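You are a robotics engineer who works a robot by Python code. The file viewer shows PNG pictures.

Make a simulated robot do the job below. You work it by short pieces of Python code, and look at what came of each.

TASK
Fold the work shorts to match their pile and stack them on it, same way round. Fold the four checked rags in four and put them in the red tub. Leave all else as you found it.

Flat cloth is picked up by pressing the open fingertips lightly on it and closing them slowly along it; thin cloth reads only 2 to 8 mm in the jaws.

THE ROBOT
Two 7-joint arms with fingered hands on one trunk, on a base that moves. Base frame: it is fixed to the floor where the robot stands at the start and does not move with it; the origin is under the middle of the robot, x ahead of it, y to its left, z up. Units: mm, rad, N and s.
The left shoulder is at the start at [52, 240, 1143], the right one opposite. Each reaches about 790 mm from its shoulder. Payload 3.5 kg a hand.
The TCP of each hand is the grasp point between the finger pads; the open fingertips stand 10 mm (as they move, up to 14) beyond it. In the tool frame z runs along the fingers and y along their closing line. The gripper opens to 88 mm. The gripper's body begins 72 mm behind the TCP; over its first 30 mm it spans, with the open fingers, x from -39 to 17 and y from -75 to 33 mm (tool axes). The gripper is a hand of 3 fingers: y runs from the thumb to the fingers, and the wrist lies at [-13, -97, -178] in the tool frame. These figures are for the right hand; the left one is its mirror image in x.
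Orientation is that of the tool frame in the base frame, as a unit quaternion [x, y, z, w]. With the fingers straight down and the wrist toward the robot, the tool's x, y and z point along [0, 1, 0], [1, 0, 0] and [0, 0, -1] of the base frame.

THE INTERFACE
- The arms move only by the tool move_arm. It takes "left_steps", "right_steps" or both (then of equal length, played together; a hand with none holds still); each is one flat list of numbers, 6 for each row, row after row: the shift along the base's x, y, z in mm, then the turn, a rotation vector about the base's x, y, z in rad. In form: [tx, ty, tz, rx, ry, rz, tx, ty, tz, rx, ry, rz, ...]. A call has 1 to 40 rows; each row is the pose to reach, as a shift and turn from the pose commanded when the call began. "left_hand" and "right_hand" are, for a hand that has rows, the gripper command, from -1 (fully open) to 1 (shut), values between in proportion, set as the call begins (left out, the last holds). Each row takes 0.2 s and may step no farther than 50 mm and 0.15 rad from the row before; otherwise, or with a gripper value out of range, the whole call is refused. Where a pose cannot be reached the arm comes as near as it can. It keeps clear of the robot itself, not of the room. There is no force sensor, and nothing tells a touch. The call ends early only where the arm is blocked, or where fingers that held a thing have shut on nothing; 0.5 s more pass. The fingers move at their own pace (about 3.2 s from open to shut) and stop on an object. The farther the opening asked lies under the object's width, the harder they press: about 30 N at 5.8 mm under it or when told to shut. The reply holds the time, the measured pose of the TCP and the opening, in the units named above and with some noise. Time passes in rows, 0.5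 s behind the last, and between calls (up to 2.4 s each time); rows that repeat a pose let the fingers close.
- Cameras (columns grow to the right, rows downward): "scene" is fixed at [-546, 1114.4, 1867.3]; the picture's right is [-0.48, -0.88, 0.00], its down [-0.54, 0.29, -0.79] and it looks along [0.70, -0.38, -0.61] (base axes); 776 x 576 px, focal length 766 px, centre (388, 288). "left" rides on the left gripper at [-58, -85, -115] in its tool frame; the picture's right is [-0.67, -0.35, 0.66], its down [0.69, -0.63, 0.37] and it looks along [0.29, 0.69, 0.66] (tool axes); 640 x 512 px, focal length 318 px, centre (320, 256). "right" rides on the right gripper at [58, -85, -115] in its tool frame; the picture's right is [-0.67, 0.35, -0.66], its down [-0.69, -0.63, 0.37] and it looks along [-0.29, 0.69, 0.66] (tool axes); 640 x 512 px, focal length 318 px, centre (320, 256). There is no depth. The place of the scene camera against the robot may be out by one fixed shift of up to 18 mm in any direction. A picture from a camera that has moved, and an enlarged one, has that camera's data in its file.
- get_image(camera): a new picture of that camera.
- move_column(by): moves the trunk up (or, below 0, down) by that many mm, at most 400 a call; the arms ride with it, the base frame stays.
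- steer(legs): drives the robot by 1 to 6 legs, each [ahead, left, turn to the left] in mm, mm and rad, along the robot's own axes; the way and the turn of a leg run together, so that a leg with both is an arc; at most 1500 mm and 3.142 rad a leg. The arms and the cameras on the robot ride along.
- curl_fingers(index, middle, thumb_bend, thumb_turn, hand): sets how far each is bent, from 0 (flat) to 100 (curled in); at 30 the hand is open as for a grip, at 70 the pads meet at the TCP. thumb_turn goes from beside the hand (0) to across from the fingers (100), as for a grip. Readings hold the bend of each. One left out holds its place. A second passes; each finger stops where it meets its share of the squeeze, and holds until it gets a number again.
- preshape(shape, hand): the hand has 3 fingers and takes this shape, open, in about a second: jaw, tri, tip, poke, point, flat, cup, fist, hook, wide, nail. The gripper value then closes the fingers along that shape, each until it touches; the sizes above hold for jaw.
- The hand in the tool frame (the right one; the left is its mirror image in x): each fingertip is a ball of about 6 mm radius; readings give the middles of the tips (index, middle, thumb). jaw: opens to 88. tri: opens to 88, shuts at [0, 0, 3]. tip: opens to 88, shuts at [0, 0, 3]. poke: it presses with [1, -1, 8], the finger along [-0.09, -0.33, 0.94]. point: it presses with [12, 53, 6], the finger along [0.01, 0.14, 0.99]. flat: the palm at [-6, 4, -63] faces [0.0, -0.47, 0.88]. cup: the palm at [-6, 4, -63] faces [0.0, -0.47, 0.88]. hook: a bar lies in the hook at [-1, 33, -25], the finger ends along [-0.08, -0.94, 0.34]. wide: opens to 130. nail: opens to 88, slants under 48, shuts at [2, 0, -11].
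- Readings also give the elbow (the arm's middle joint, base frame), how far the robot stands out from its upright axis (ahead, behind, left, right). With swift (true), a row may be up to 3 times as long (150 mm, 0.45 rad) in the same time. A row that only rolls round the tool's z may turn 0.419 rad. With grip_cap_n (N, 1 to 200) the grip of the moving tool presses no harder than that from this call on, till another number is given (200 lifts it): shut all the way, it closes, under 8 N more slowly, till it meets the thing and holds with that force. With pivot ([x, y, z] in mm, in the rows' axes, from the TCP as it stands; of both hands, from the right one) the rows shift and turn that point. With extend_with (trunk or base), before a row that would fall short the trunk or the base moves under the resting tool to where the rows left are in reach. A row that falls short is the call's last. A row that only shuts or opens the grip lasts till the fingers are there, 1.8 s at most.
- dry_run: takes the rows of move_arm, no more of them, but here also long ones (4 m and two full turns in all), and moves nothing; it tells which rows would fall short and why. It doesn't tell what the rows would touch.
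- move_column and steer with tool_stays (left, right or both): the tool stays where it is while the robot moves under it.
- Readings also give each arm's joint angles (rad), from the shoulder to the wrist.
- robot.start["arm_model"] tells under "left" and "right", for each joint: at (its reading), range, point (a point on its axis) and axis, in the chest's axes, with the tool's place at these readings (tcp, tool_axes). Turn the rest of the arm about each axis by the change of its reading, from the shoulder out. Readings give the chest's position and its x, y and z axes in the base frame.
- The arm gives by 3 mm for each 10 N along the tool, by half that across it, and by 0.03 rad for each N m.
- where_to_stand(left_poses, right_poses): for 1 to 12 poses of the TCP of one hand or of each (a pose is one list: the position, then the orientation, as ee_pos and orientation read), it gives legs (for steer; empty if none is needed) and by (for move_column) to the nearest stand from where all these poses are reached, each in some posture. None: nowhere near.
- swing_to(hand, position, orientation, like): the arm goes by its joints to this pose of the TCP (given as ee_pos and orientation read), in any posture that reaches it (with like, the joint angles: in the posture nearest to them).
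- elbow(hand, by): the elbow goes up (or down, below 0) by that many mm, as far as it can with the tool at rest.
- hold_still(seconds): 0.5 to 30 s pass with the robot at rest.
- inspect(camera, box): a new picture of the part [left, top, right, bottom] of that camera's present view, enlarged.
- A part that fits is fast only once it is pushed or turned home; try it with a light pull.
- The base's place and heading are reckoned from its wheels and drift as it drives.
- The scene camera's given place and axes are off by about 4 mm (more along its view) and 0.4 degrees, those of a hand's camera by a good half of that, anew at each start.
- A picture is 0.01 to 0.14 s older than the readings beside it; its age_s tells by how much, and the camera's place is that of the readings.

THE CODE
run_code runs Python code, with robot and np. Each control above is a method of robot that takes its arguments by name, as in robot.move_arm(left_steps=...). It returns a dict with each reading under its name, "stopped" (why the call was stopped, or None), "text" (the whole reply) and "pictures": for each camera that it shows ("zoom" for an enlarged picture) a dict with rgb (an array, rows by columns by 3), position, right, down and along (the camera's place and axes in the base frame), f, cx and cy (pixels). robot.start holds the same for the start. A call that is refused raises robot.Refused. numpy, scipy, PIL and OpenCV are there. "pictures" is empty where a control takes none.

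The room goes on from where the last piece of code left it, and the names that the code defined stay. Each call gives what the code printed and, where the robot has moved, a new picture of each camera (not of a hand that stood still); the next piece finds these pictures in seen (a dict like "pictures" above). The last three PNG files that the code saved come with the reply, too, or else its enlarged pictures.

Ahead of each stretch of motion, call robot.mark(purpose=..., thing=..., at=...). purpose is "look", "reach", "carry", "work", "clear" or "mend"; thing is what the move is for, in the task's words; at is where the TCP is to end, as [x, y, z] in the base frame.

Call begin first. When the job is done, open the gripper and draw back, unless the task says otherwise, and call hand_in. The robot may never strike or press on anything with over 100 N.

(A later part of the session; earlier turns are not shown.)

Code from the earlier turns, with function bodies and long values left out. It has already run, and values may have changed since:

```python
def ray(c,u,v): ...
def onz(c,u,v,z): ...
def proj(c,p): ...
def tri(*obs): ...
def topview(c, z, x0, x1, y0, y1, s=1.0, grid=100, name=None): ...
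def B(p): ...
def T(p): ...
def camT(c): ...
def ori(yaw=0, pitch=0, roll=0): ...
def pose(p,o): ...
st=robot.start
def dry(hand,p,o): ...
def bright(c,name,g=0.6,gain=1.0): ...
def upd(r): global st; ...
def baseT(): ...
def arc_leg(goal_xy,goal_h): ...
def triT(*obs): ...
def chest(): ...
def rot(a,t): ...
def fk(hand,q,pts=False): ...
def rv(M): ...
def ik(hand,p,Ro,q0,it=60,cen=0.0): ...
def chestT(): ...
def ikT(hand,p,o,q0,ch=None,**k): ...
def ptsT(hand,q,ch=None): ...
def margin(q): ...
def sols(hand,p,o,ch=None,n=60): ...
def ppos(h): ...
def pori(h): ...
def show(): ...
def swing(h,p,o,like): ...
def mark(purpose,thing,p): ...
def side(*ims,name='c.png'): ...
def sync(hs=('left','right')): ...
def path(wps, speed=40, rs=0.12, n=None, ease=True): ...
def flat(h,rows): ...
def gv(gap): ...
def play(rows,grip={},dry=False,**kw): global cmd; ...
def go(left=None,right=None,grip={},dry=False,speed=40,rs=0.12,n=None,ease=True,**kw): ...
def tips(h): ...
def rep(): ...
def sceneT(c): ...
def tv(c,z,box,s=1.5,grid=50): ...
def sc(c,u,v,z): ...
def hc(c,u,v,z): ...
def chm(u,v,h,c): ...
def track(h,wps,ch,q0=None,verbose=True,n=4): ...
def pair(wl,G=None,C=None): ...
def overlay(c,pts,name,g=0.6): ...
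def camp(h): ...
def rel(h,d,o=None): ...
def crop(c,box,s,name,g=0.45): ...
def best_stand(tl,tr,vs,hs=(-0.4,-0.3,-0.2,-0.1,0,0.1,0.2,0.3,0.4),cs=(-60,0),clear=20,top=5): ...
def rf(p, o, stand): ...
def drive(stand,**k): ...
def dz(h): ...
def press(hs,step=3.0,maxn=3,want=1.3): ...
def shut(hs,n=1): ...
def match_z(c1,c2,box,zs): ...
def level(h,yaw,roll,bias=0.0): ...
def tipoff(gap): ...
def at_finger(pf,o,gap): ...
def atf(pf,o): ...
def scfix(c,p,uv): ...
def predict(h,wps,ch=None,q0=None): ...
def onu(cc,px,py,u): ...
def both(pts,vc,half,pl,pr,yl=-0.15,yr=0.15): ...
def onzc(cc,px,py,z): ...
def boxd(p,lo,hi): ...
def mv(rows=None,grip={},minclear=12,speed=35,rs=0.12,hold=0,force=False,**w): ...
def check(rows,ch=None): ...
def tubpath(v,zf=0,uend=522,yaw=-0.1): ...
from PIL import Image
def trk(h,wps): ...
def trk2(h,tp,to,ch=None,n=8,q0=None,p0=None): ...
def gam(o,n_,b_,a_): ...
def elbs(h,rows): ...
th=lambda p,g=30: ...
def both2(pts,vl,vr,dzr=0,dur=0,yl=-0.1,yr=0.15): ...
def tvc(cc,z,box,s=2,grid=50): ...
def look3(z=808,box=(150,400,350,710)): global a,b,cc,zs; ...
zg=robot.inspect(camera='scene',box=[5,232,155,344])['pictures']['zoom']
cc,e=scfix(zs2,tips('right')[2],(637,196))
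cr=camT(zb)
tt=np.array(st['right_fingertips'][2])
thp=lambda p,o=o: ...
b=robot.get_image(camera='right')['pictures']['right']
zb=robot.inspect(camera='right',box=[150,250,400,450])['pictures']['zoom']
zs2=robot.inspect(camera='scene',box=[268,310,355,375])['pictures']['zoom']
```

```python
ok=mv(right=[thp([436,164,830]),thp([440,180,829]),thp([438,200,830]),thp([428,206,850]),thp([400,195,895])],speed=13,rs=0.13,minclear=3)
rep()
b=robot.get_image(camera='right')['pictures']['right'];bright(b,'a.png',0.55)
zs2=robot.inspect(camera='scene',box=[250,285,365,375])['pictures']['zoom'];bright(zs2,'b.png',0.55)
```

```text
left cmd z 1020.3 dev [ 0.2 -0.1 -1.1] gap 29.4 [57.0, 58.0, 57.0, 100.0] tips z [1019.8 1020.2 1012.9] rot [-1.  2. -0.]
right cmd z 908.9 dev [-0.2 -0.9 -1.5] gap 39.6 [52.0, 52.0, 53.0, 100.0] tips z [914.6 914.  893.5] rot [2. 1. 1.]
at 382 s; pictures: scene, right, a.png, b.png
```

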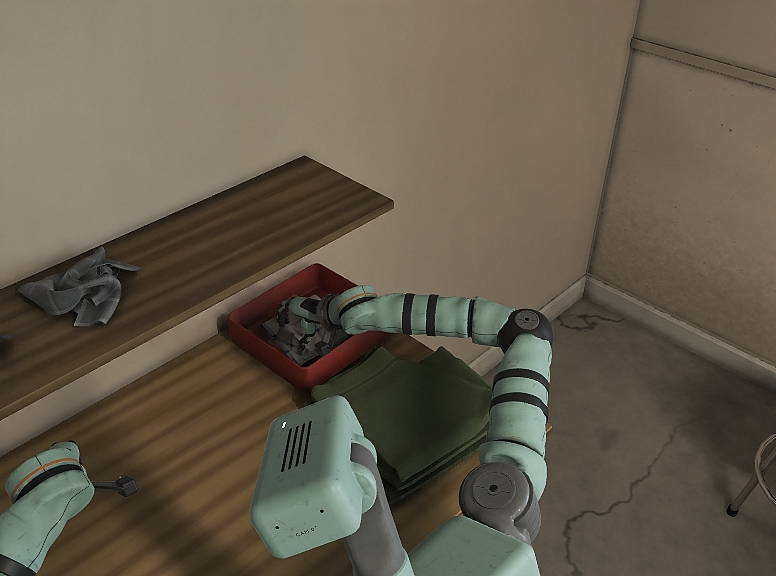

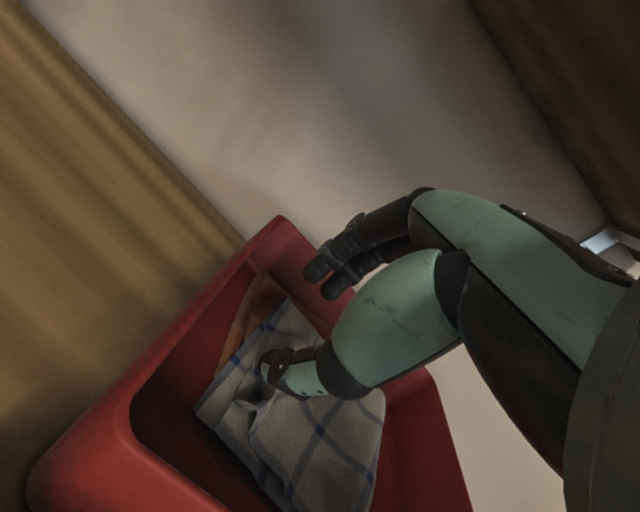

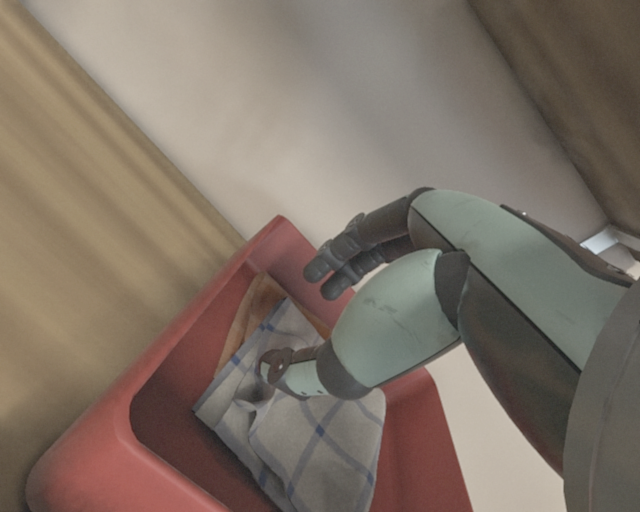

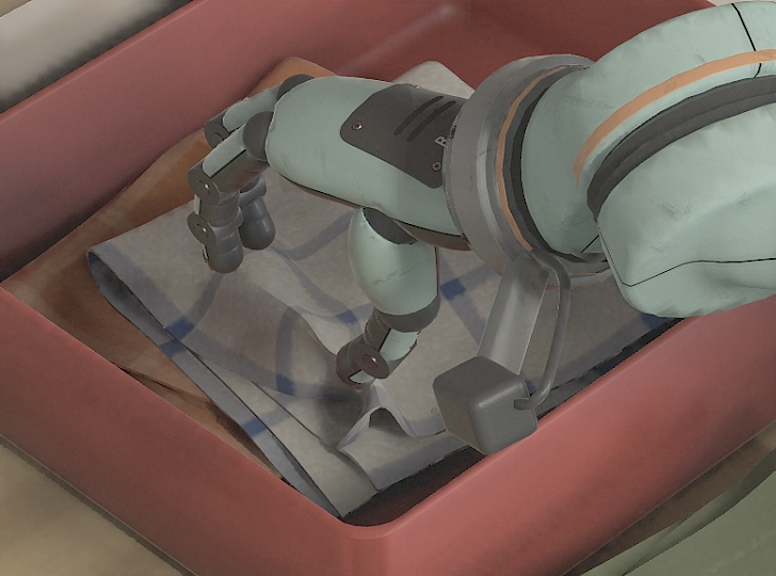

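```python
zb=robot.inspect(camera='right',box=[170,330,330,490])['pictures']['zoom'];bright(zb,'a.png',0.5,1.1)
tv(b,822,(380,610,0,240),3,25).save('b.png')
best_stand(([471,547,1130],ori(-0.8,0.02)),None,[300,350,400,450,500,525],hs=(-0.5,-0.4,-0.3,-0.2,-0.1,0),cs=(0,60),top=12)
print(baseT())
```

```text
(np.float64(1.15), -266, 450, -0.5, 0, array([1.15]))
(np.float64(1.15), -266, 500, -0.5, 0, array([1.15]))
(np.float64(1.13), -266, 450, -0.5, 60, array([1.13]))
(np.float64(1.12), -266, 500, -0.5, 60, array([1.12]))
(np.float64(1.12), -266, 525, -0.5, 0, array([1.12]))
(np.float64(1.11), -266, 400, -0.5, 60, array([1.11]))
(np.float64(1.09), -266, 525, -0.5, 60, array([1.09]))
(np.float64(1.08), -266, 400, -0.5, 0, array([1.08]))
(np.float64(1.05), -266, 350, -0.5, 60, array([1.05]))
(np.float64(1.03), -266, 450, -0.4, 0, array([1.03]))
(np.float64(1.01), -266, 400, -0.4, 0, array([1.01]))
(np.float64(1.0), -266, 350, -0.5, 0, array([1.]))
(array([-282.8,  525.1]), -0.008)
at 382 s; pictures: a.png, b.png
```

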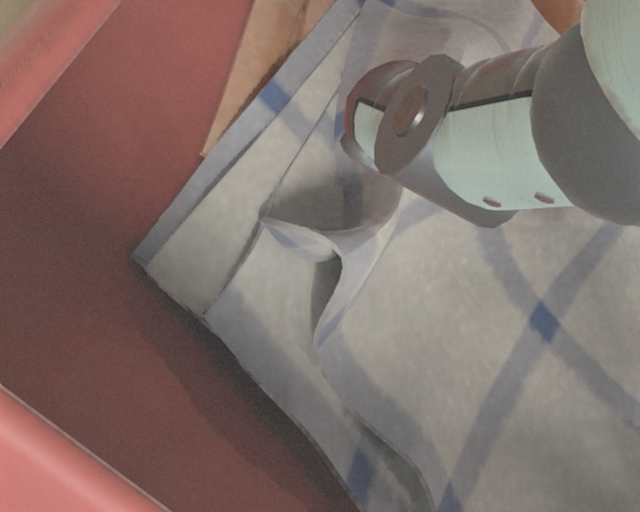

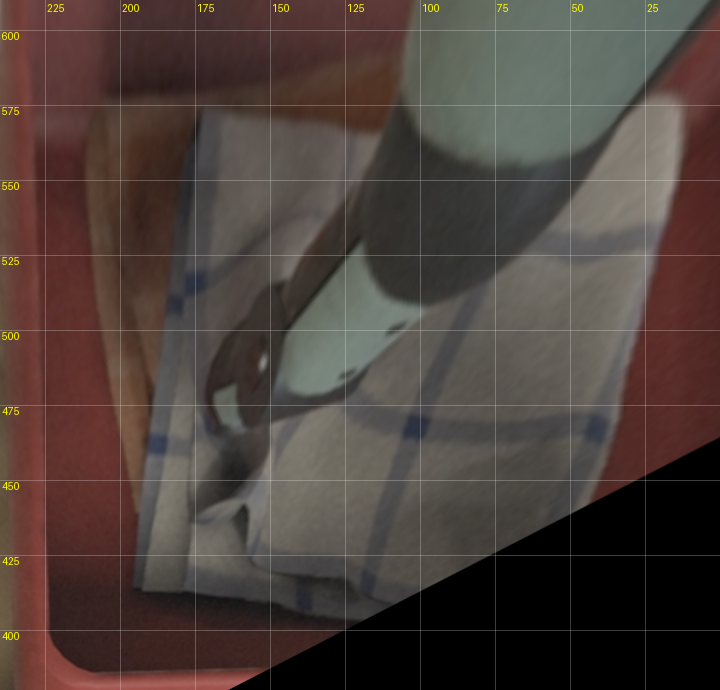

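```python
mark('clear','white checked rag',[250,330,1000])
ok=mv(right=[([345,215,945],ori(0.1,0.4)),([255,330,985],ori(0.15,0.3))],speed=38)
mark('reach','grey checked rag',[471,547,1130])
if ok:
    r=upd(robot.move_column(by=150));sync();print(r.get('stopped'),ppos('left'),ppos('right'),st['chest position'])
    if ppos('left')[2]>1150:
        r=drive((-271,505,-0.35));print(baseT(),r.get('stopped'))
print(ppos('left'),ppos('right'))
zs2=robot.inspect(camera='scene',box=[220,255,400,390])['pictures']['zoom'];bright(zs2,'b.png',0.6)
```

```text
None [ 286.03  691.6  1167.  ] [ 256.21  330.02 1131.7 ] [-243.5, 818.8, 1147.8]
(array([-270.9,  510. ]), -0.352) None
[ 318.44  471.1  1168.8 ] [ 168.98  140.43 1133.7 ]
at 389 s; pictures: scene, right, left, b.png
```

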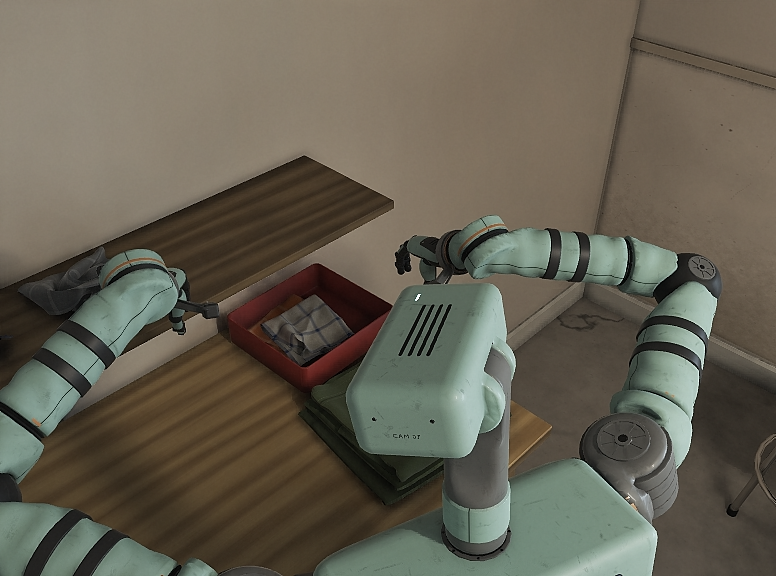

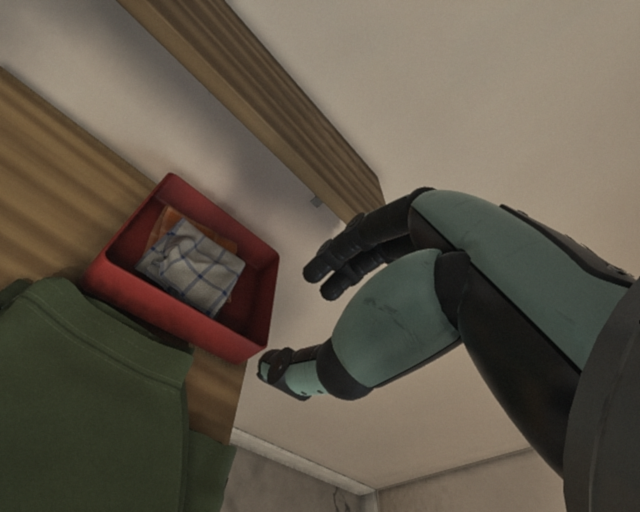

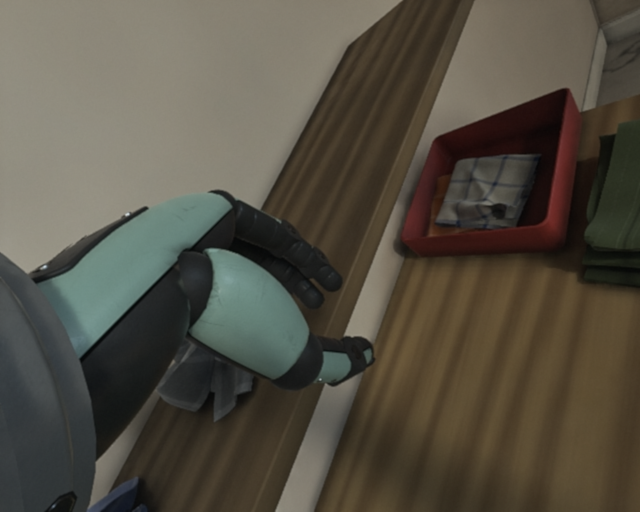

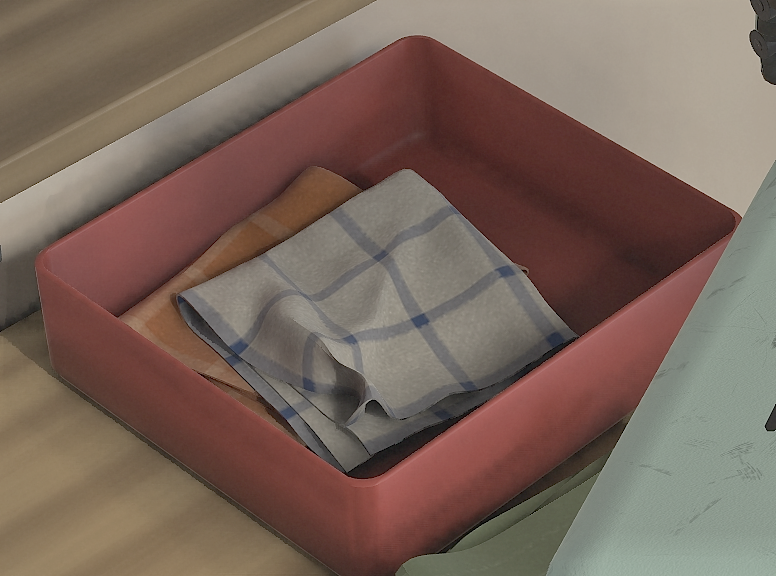

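```python
zb=robot.inspect(camera='left',box=[150,330,280,434])['pictures']['zoom'];bright(zb,'a.png',0.5,1.1)
im=tv(zb,1123,(390,640,440,660),3,25);Image.fromarray((255*(np.array(im)/255.)**0.6).astype('u1')).save('b.png')
print(hc(seen['left'],214,421,1122))
```

```text
[ 476.2  571.3 1122. ]
at 389 s; pictures: a.png, b.png
```

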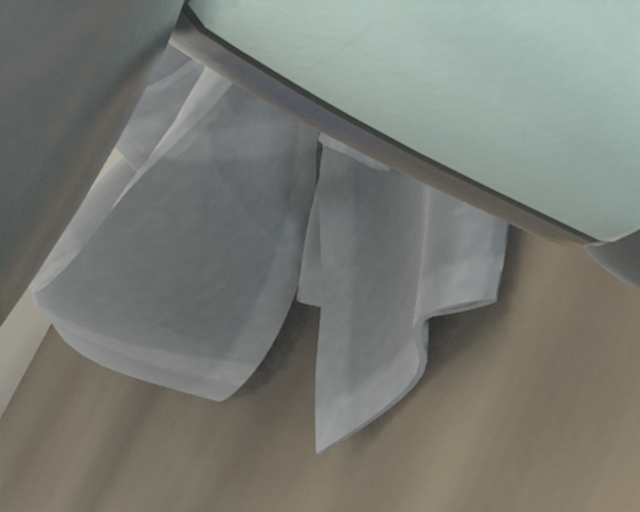

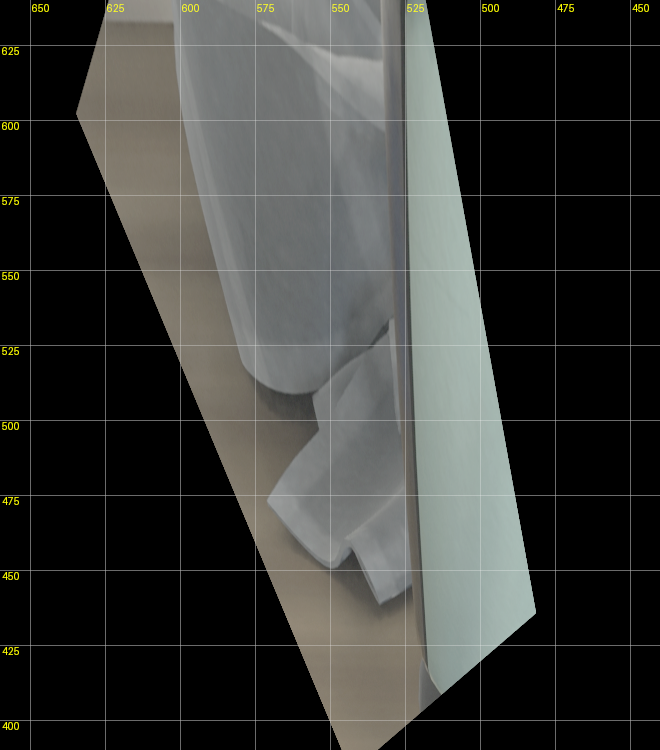

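```python
oG=ori(-0.65,0.025)
ok=mv(left=[([400,520,1185],ori(-0.68,0.12)),([462,552,1168],oG)],speed=34)
rep();print(st['left_joint angles'])
a=robot.get_image(camera='left')['pictures']['left']
zb=robot.inspect(camera='left',box=[250,170,490,400])['pictures']['zoom'];bright(zb,'a.png',0.5,1.1)
im=tv(a,1124,(420,560,480,620),5,10);Image.fromarray((255*(np.array(im)/255.)**0.6).astype('u1')).save('b.png')
```

```text
left cmd z 1168.0 dev [ 0.4 -0.1  0.4] gap 29.4 [57.0, 58.0, 57.0, 100.0] tips z [1165.5 1165.9 1165.7] rot [-0. -4.  1.]
right cmd z 1133.7 dev [-0.1  0.3  0.3] gap 39.6 [52.0, 52.0, 53.0, 100.0] tips z [1138.7 1138.1 1122.5] rot [-2. -1. -0.]
[1.696, 1.044, -0.939, 0.997, 1.951, -1.583, 0.51]
at 391 s; pictures: scene, left, a.png, b.png
```

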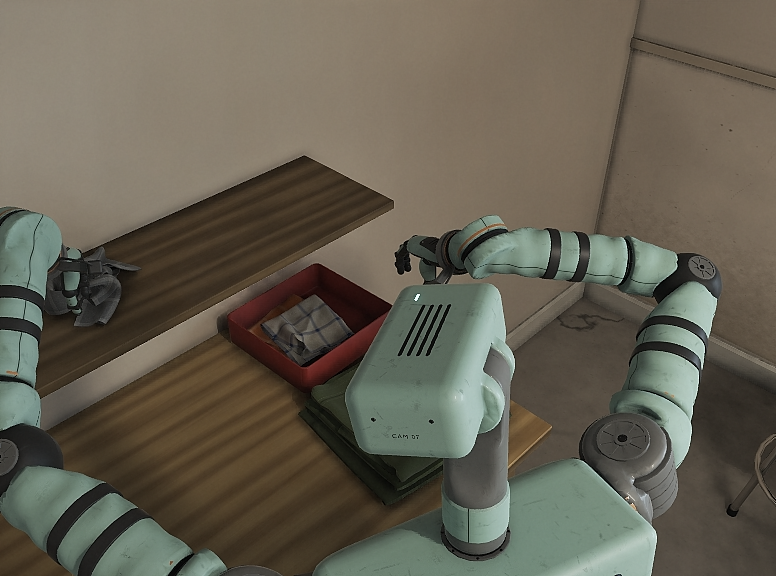

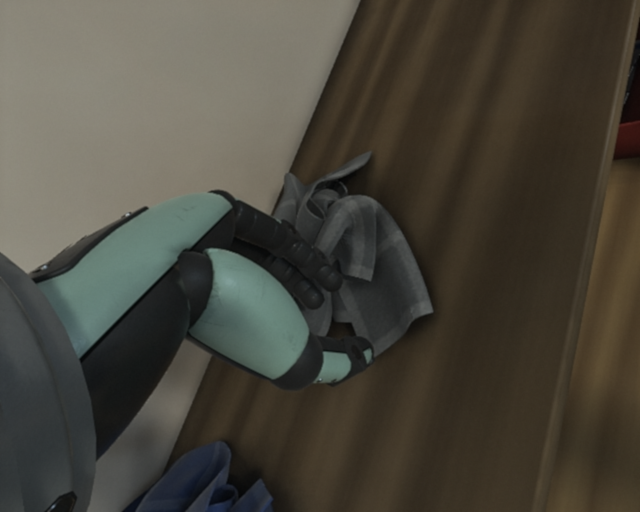

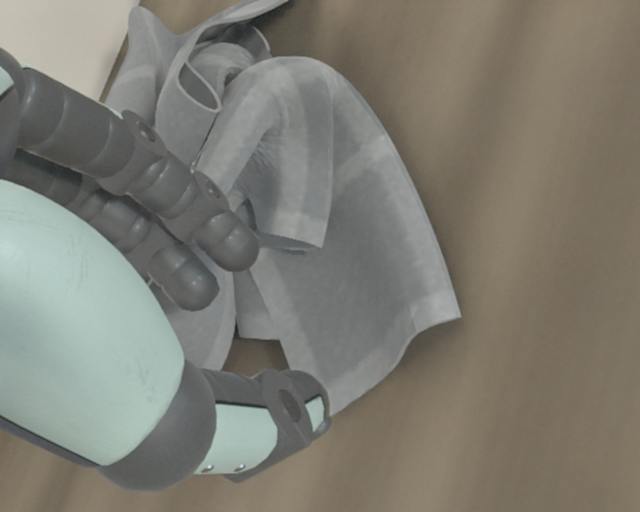

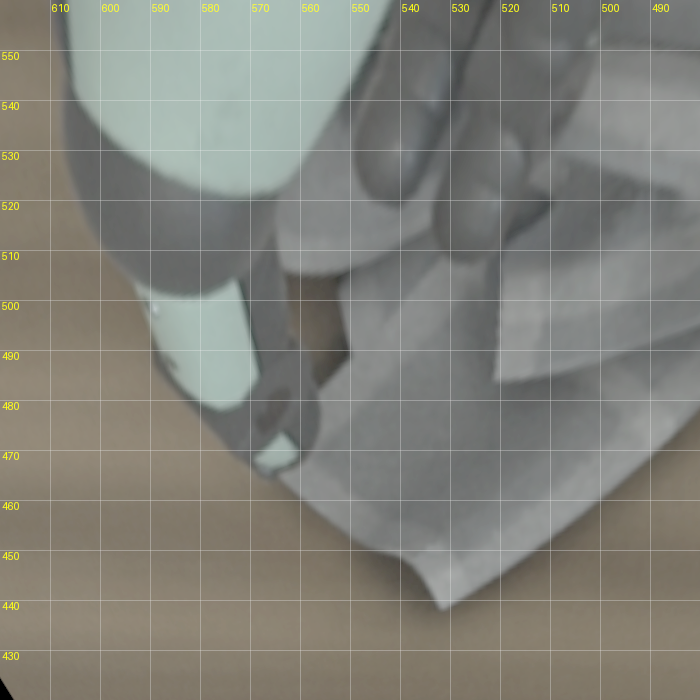

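```python
cl=camT(zb);pe=onz(cl,461,317,1124);print(pe)
cg2,e=scfix(zg,onz(cl,461,317,1123),(518,475));print(e)
for k,(a_,b_) in {'flapNear':((470,379),(322,248)),'flapFar':((437,338),(256,232)),'under':((347,405),(238,337)),'x':((575,350),(385,152)),'bend':((470,459),(413,335))}.items():
    print(k,tri((cg2,*a_),(cl,*b_)))
for z in(1122,1126,1130,1135,1140):print(z,'A',onz(cg2,356,483,z).round(1),'top',onz(cg2,410,343,z).round(1),'mid',onz(cg2,383,420,z).round(1),onz(cl,279,340,z).round(1))
```

```text
[ 437.79  532.06 1124.  ]
[  0.55 -14.57   6.9 ]
flapNear (array([ 476.2,  524. , 1133.3]), [0.4, 0.4])
flapFar (array([ 499.7,  522.6, 1134.8]), [0.1, 0.1])
under (array([ 503.4,  552.7, 1123.9]), [0.1, 0.1])
x (array([ 463.9,  496. , 1135.6]), [0.2, 0.2])
bend (array([ 445.1,  540.6, 1130.4]), [1.0, 1.0])
1122 A [ 469.8  567.1 1122. ] top [ 520.4  523.9 1122. ] mid [ 491.4  547.6 1122. ] [ 489.7  549.8 1122. ]
1126 A [ 464.7  568.6 1126. ] top [ 515.   525.6 1126. ] mid [ 486.2  549.2 1126. ] [ 486.4  550.  1126. ]
1130 A [ 459.6  570.1 1130. ] top [ 509.6  527.4 1130. ] mid [ 481.   550.8 1130. ] [ 483.   550.2 1130. ]
1135 A [ 453.2  572.  1135. ] top [ 502.9  529.6 1135. ] mid [ 474.4  552.8 1135. ] [ 478.8  550.5 1135. ]
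1140 A [ 446.8  573.9 1140. ] top [ 496.2  531.7 1140. ] mid [ 467.9  554.8 1140. ] [ 474.6  550.8 1140. ]
at 391 s; pictures: none, as the robot has not moved
```

```python
oG=ori(-0.55,0.02)
ok=mv(left=[([474,546,1150],oG),([476.5,543.8,1140],oG),([476.5,543.8,1132],oG)],grip={'left':gv(25)},speed=12)
go(left=[([476.5,543.8,1128],oG)],n=1,ease=False)
rep();print(tips('left').round(1))
zb=robot.inspect(camera='left',box=[270,220,470,400])['pictures']['zoom'];bright(zb,'a.png',0.5,1.1)
z2=robot.inspect(camera='scene',box=[45,265,140,336])['pictures']['zoom'];bright(z2,'b.png',0.6)
```

```text
dev left [-0.5 -0.9  3.5]
left cmd z 1128.0 dev [-0.5 -0.9  3.5] gap 26.4 [59.0, 59.0, 58.0, 100.0] tips z [1129.5 1129.  1128.9] rot [-6. -6.  0.]
right cmd z 1133.7 dev [-0.7  0.4  0.5] gap 39.6 [52.0, 52.0, 53.0, 100.0] tips z [1139.  1138.3 1122.7] rot [-1. -3. -0.]
[[ 488.6  529.5 1129.5]
 [ 497.3  540.4 1129. ]
 [ 460.5  553.6 1128.9]]
at 393 s; pictures: scene, left, a.png, b.png
```

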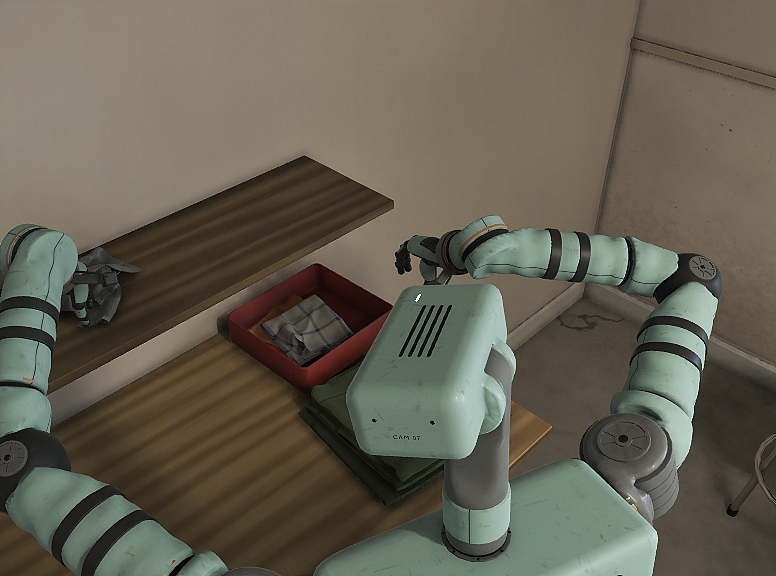

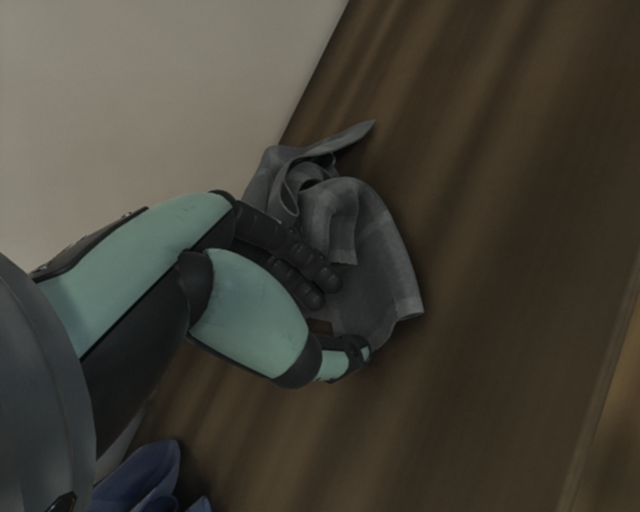

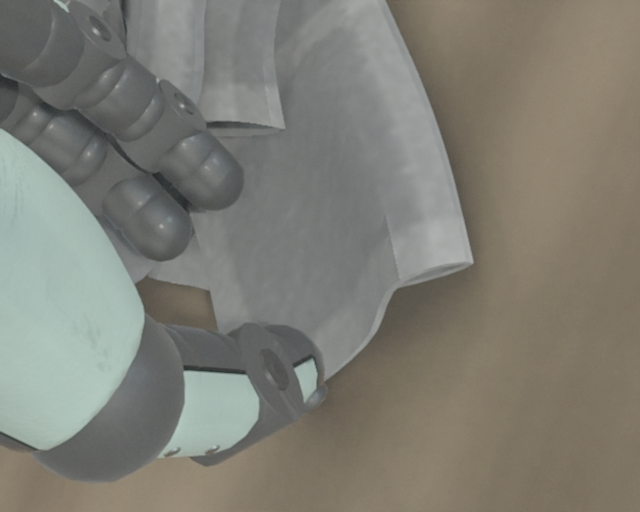

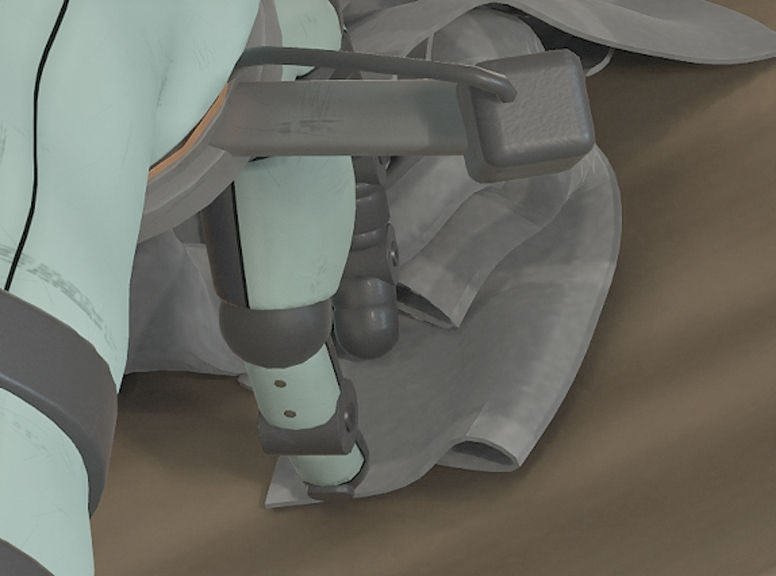

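```python
shut(['left']);rep();print(st['left_fingertips'])
zb=robot.inspect(camera='left',box=[270,220,470,400])['pictures']['zoom'];bright(zb,'a.png',0.5,1.1)
z2=robot.inspect(camera='scene',box=[45,265,140,336])['pictures']['zoom'];bright(z2,'b.png',0.6)
```

```text
dev left [-0.1 -0.6  3.1]
left cmd z 1128.0 dev [-0.1 -0.6  3.1] gap 0.0 [70.0, 71.0, 70.0, 100.0] tips z [1128.7 1127.2 1129.1] rot [-3. -3. -1.]
right cmd z 1133.7 dev [-0.3  0.3  0.4] gap 39.6 [52.0, 52.0, 53.0, 100.0] tips z [1138.8 1138.1 1122.6] rot [0. 0. 0.]
[[-5.2, 9.1, 2.6], [9.2, 3.2, 4.0], [-2.4, -1.1, 2.0]]
at 396 s; pictures: scene, left, a.png, b.png
```

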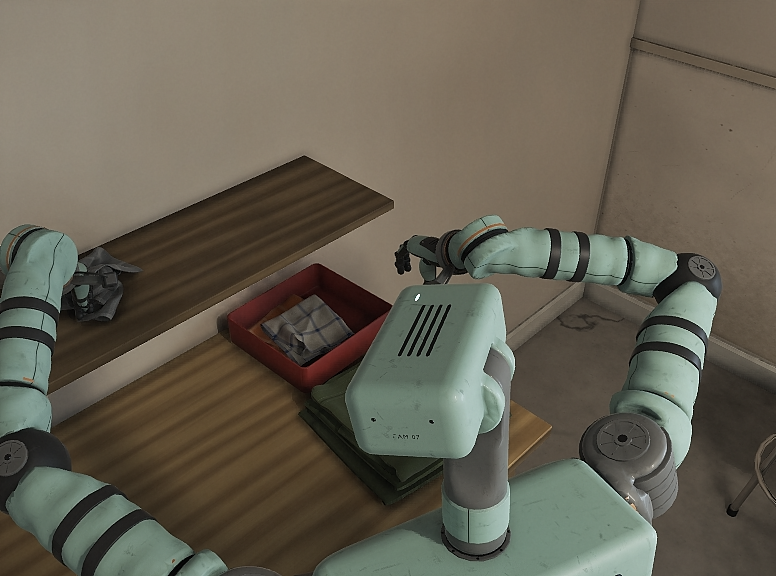

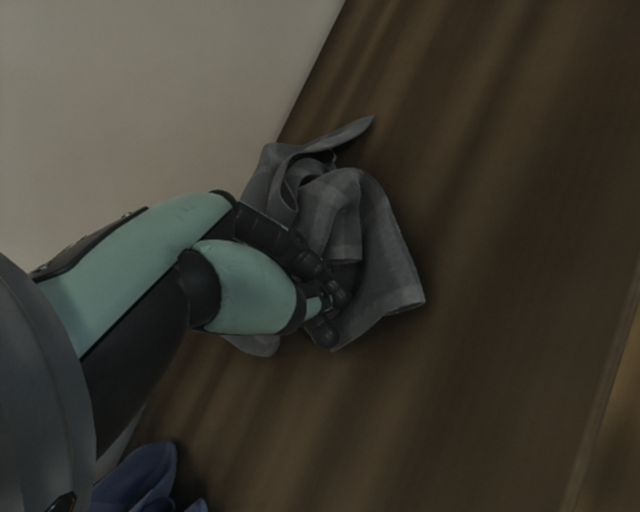

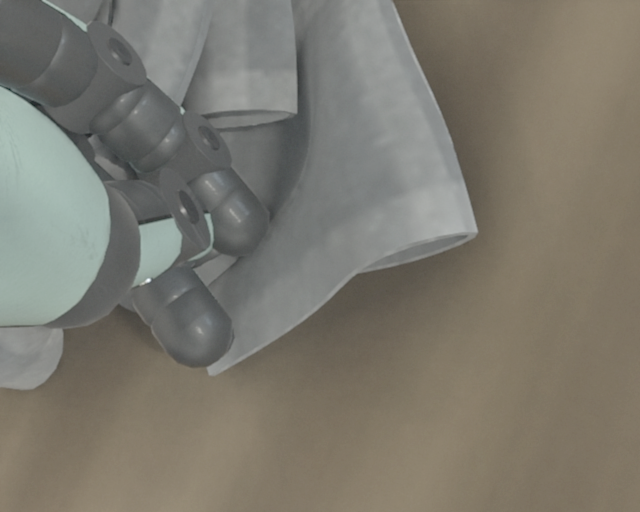

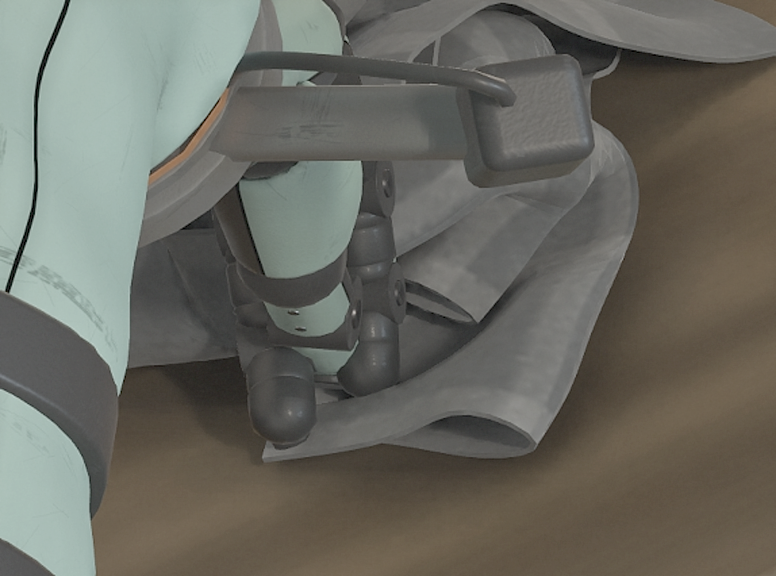

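```python
mark('mend','grey checked rag',[474,546,1152])
ok=mv(left=[([474,546,1152],oG)],speed=14)
rep();print(st['left_fingertips'])
a=robot.get_image(camera='left')['pictures']['left']
zb=robot.inspect(camera='left',box=[270,220,470,400])['pictures']['zoom'];bright(zb,'a.png',0.5,1.1)
z2=robot.inspect(camera='scene',box=[45,265,140,336])['pictures']['zoom'];bright(z2,'b.png',0.6)
im=tv(a,1124,(420,560,480,620),5,10);Image.fromarray((255*(np.array(im)/255.)**0.6).astype('u1')).save('c.png')
```

```text
left cmd z 1152.0 dev [-0.1 -0.9  0.5] gap 0.0 [73.0, 75.0, 70.0, 100.0] tips z [1152.7 1154.5 1157.5] rot [-2. -1. -1.]
right cmd z 1133.7 dev [-0.3  0.1  0.5] gap 39.6 [52.0, 52.0, 53.0, 100.0] tips z [1138.9 1138.2 1122.7] rot [0. 0. 0.]
[[-5.0, 3.0, -0.1], [8.0, -6.3, -2.1], [0.8, 15.6, -4.7]]
at 397 s; pictures: scene, left, a.png, b.png, c.png
```

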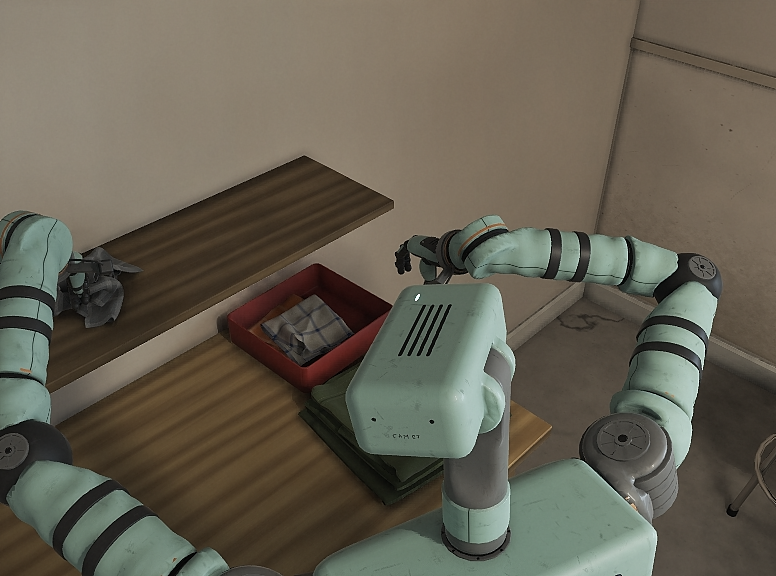

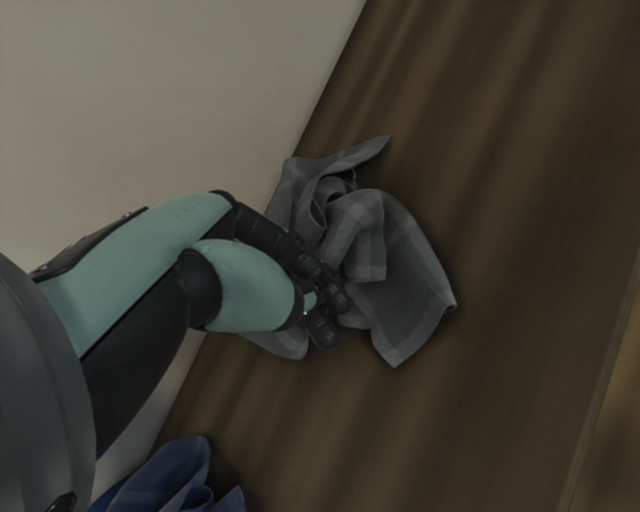

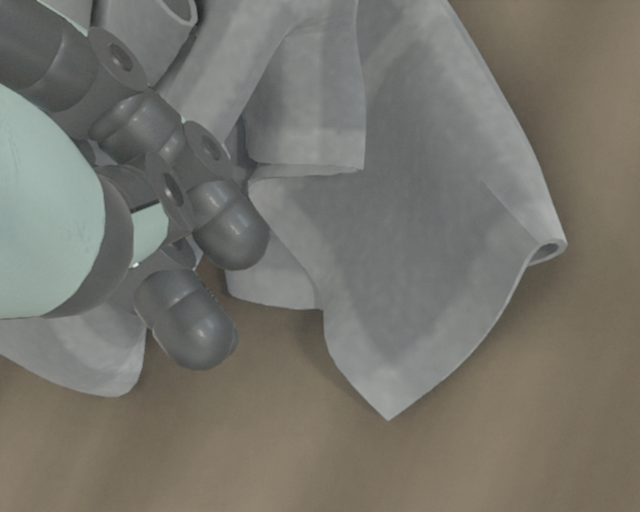

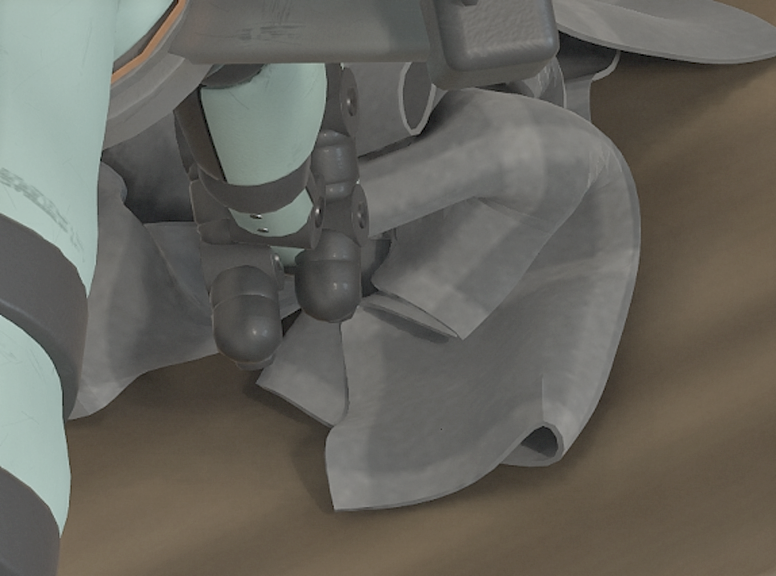

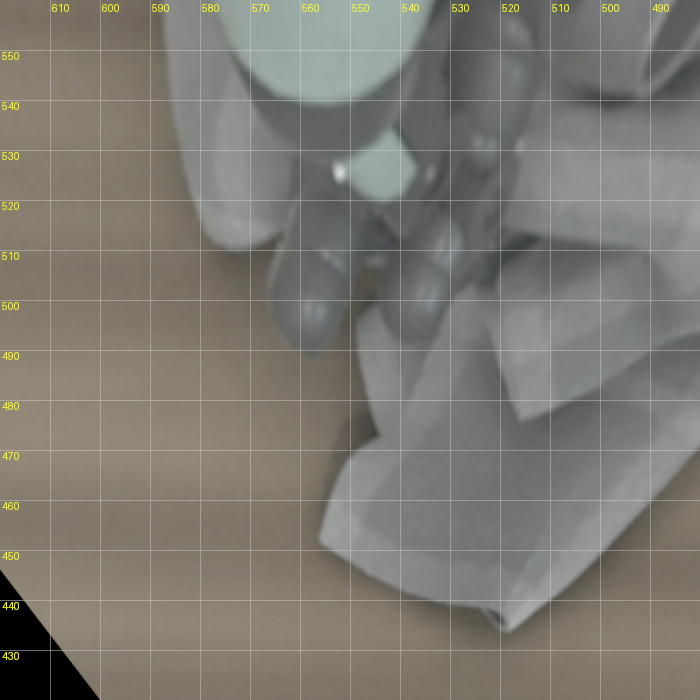

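```python
cl=camT(zb);c2,e=scfix(z2,onz(cl,567,243,1123),(550,463));print(e)
for k,(a_,b_) in {'A':((334,510),(389,420)),'flapNear':((461,339),(363,168)),'flapFar':((372,287),(250,160)),'under':((257,383),(230,295)),'arch':((328,435),(325,335)),'bend':((540,423),(535,245)),'top':((365,297),(250,180))}.items():
    print(k,tri((c2,*a_),(cl,*b_)))
print('flap side',[onz(cl,*p,1136).round(1) for p in[(365,120),(362,60)]],'fold',[onz(cl,*p,1128).round(1) for p in[(545,190),(510,105),(480,55)]])
for yw,rl in[(-1.55,0),(-1.4,0),(-1.4,0.06),(-1.25,0)]:
    o=ori(yw,0.03,rl);rows=path(dict(left=[([458,526,1150],o),([458,526,1129],o)]),30,0.12)
    w,qe=check(rows);r=robot.dry_run(left_steps=flat('left',rows['left']));print(yw,rl,w,qe['left'],r['text'].split('\n')[0][:200])
```

```text
[ -0.78 -17.71   6.84]
A (array([ 450.3,  554.9, 1124.1]), [1.5, 1.5])
flapNear (array([ 470. ,  516.3, 1131.1]), [1.0, 1.0])
flapFar (array([ 494.2,  521.6, 1133.6]), [1.3, 1.3])
under (array([ 490.8,  548.2, 1127.3]), [1.1, 1.1])
arch (array([ 465.5,  546.8, 1128.5]), [1.3, 1.3])
bend (array([ 432.8,  520.3, 1134.2]), [1.6, 1.6])
top (array([ 488.7,  525.6, 1136.7]), [1.7, 1.7])
flap side [array([ 470.4,  509.4, 1136. ]), array([ 476.4,  498.2, 1136. ])] fold [array([ 438.1,  511.9, 1128. ]), array([ 449.2,  499. , 1128. ]), array([ 458.3,  490.9, 1128. ])]
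-1.55 0 [(50, 'left', 'knuckle', 'shelf', 10)] (array([ 1.66,  0.57,  0.46,  0.43,  1.35, -2.31, -0.38]), array([ 178.,  664., 1196.])) left hand would fall short: row 8, 9, 10, 11 (row 8: the arm is stretched; short by 1.0 mm and 0.07 rad; no clear posture reaches the last pose from here; it does with the base 100.0 mm ahead and 0.0 
-1.4 0 [(50, 'left', 'knuckle', 'shelf', 8)] (array([ 1.84,  0.66, -0.69,  0.09,  2.21, -1.92, -0.53]), array([ 167.,  650., 1244.])) left hand would fall short: row 8, 9 (row 8: the arm is stretched; short by 4.0 mm and 0.087 rad; the last pose is in reach with the trunk moved by -50.0 mm; with extend_with the robot looks for a pla
-1.4 0.06 [(50, 'left', 'knuckle', 'shelf', 8)] (array([ 1.71,  0.78, -0.74,  0.45,  2.24, -1.84, -0.42]), array([ 177.,  693., 1217.])) every row is in reach
-1.25 0 [(50, 'left', 'knuckle', 'shelf', 7)] (array([ 1.68,  0.82, -0.77,  0.56,  2.22, -1.77, -0.24]), array([ 178.,  707., 1211.])) every row is in reach
at 397 s; pictures: scene
```

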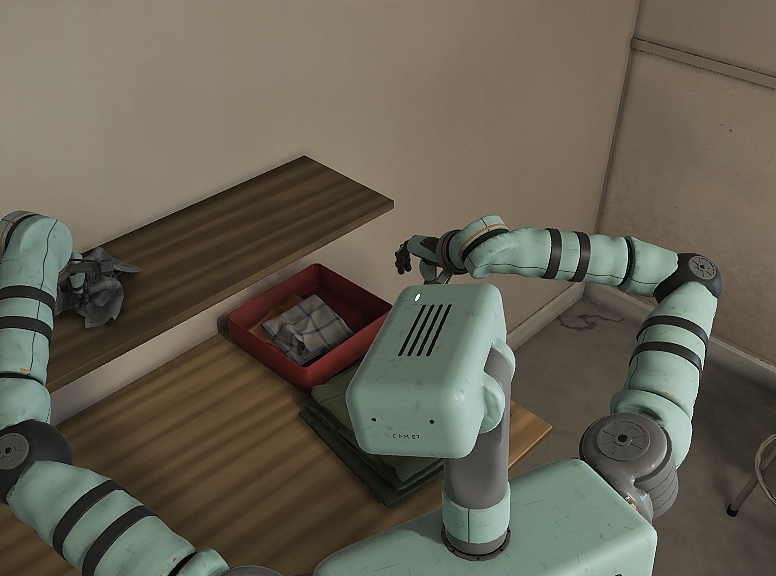

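```python
mark('mend','grey checked rag',[455,524,1128])
oG=ori(-1.43,0.045,0.06)
ok=mv(left=[([460,530,1156],ori(-1.2,0.04,0.05)),([455,524,1148],oG),([455,524,1138],oG)],grip={'left':gv(26)},speed=12,rs=0.11)
rep();print(tips('left').round(1),st['left_joint angles'])
a=robot.get_image(camera='left')['pictures']['left']
zb=robot.inspect(camera='left',box=[270,220,470,400])['pictures']['zoom'];bright(zb,'a.png',0.5,1.1)
z2=robot.inspect(camera='scene',box=[50,265,145,336])['pictures']['zoom'];bright(z2,'b.png',0.6)
```

```text
left cmd z 1138.0 dev [-0.2  0.1  0.5] gap 27.6 [58.0, 58.0, 57.0, 100.0] tips z [1135.4 1136.5 1135.8] rot [-3.  0. -3.]
right cmd z 1133.7 dev [0.1 0.4 0.4] gap 39.6 [52.0, 52.0, 53.0, 100.0] tips z [1138.8 1138.1 1122.6] rot [0. 0. 0.]
[[ 453.2  504.3 1135.4]
 [ 466.9  506.7 1136.5]
 [ 453.2  544.1 1135.8]] [1.71, 0.791, -0.693, 0.489, 2.244, -1.876, -0.393]
at 400 s; pictures: scene, left, a.png, b.png
```

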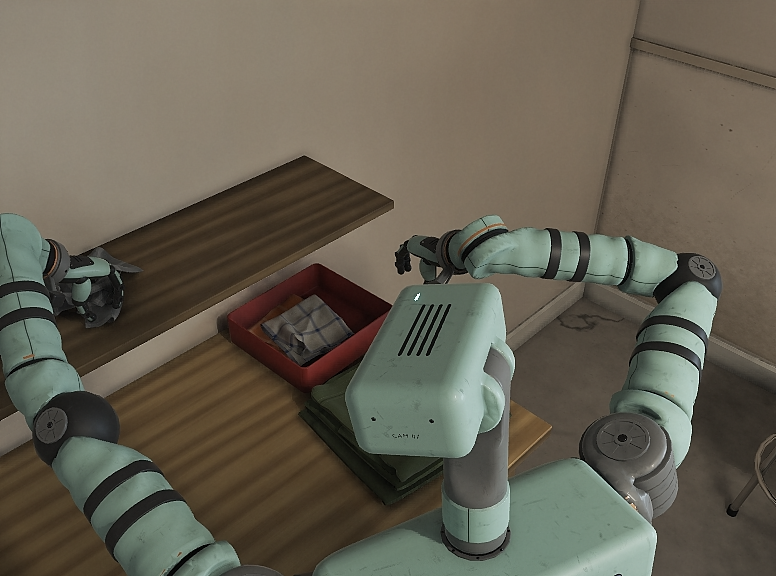

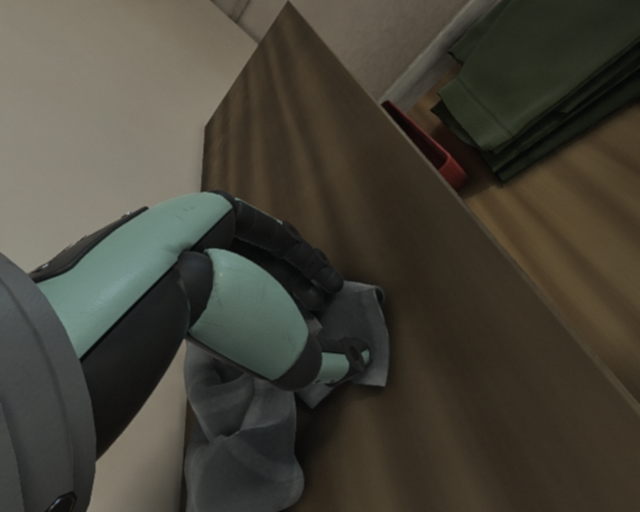

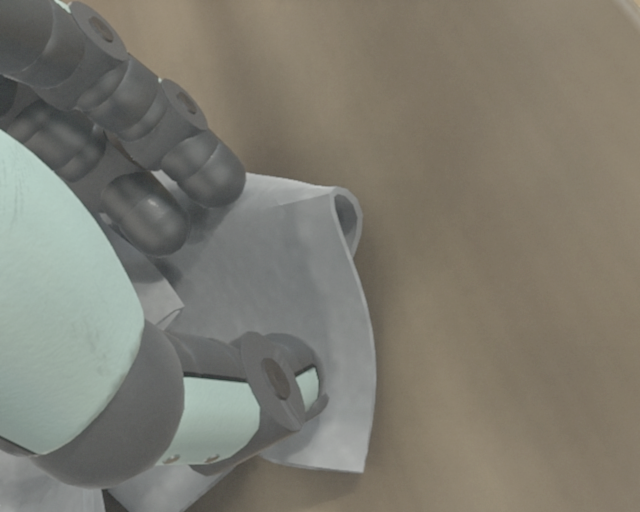

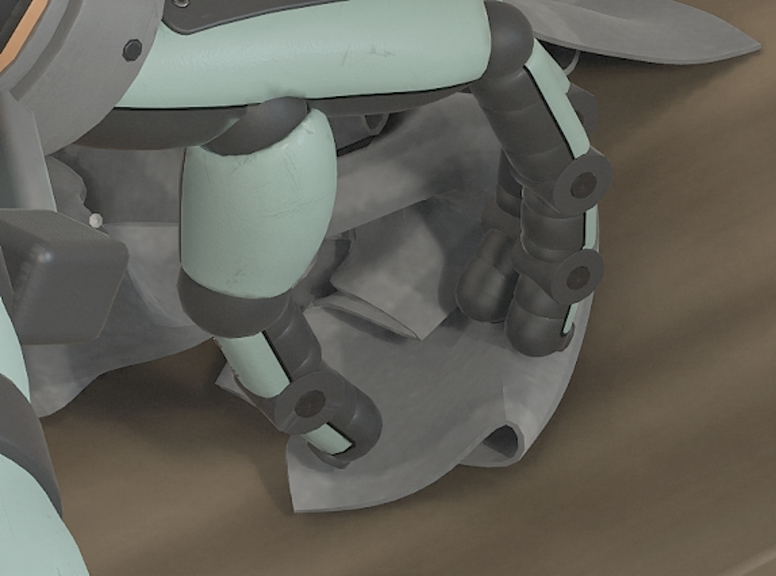

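```python
oG=ori(-1.43,0.075,0.06)
go(left=[([454.5,526,1128.3],oG)],n=2,ease=False);rep();print(tips('left').round(1))
shut(['left']);rep();print(st['left_fingertips'])
zb=robot.inspect(camera='left',box=[270,220,470,400])['pictures']['zoom'];bright(zb,'a.png',0.5,1.1)
z2=robot.inspect(camera='scene',box=[50,265,145,336])['pictures']['zoom'];bright(z2,'b.png',0.6)
```

```text
dev left [-2.1  0.2  3. ]
left cmd z 1128.3 dev [-2.1  0.2  3. ] gap 26.7 [58.0, 58.0, 58.0, 100.0] tips z [1128.6 1129.8 1128.5] rot [ 3. -2. -3.]
right cmd z 1133.7 dev [-0.6  0.3  0.5] gap 39.6 [52.0, 52.0, 53.0, 100.0] tips z [1138.9 1138.3 1122.7] rot [ 1. -2.  0.]
[[ 450.8  506.4 1128.6]
 [ 464.5  508.8 1129.8]
 [ 452.2  545.3 1128.5]]
left cmd z 1128.3 dev [-1.7 -0.3  1.9] gap 0.0 [72.0, 72.0, 70.0, 100.0] tips z [1127.5 1128.7 1128.2] rot [ 3. -2. -3.]
right cmd z 1133.7 dev [-0.2 -0.   0.2] gap 39.6 [52.0, 52.0, 53.0, 100.0] tips z [1138.6 1137.9 1122.4] rot [0. 0. 0.]
[[-5.0, -2.2, 2.2], [8.9, -0.7, 2.0], [1.1, 2.7, 2.3]]
at 403 s; pictures: scene, left, a.png, b.png
```

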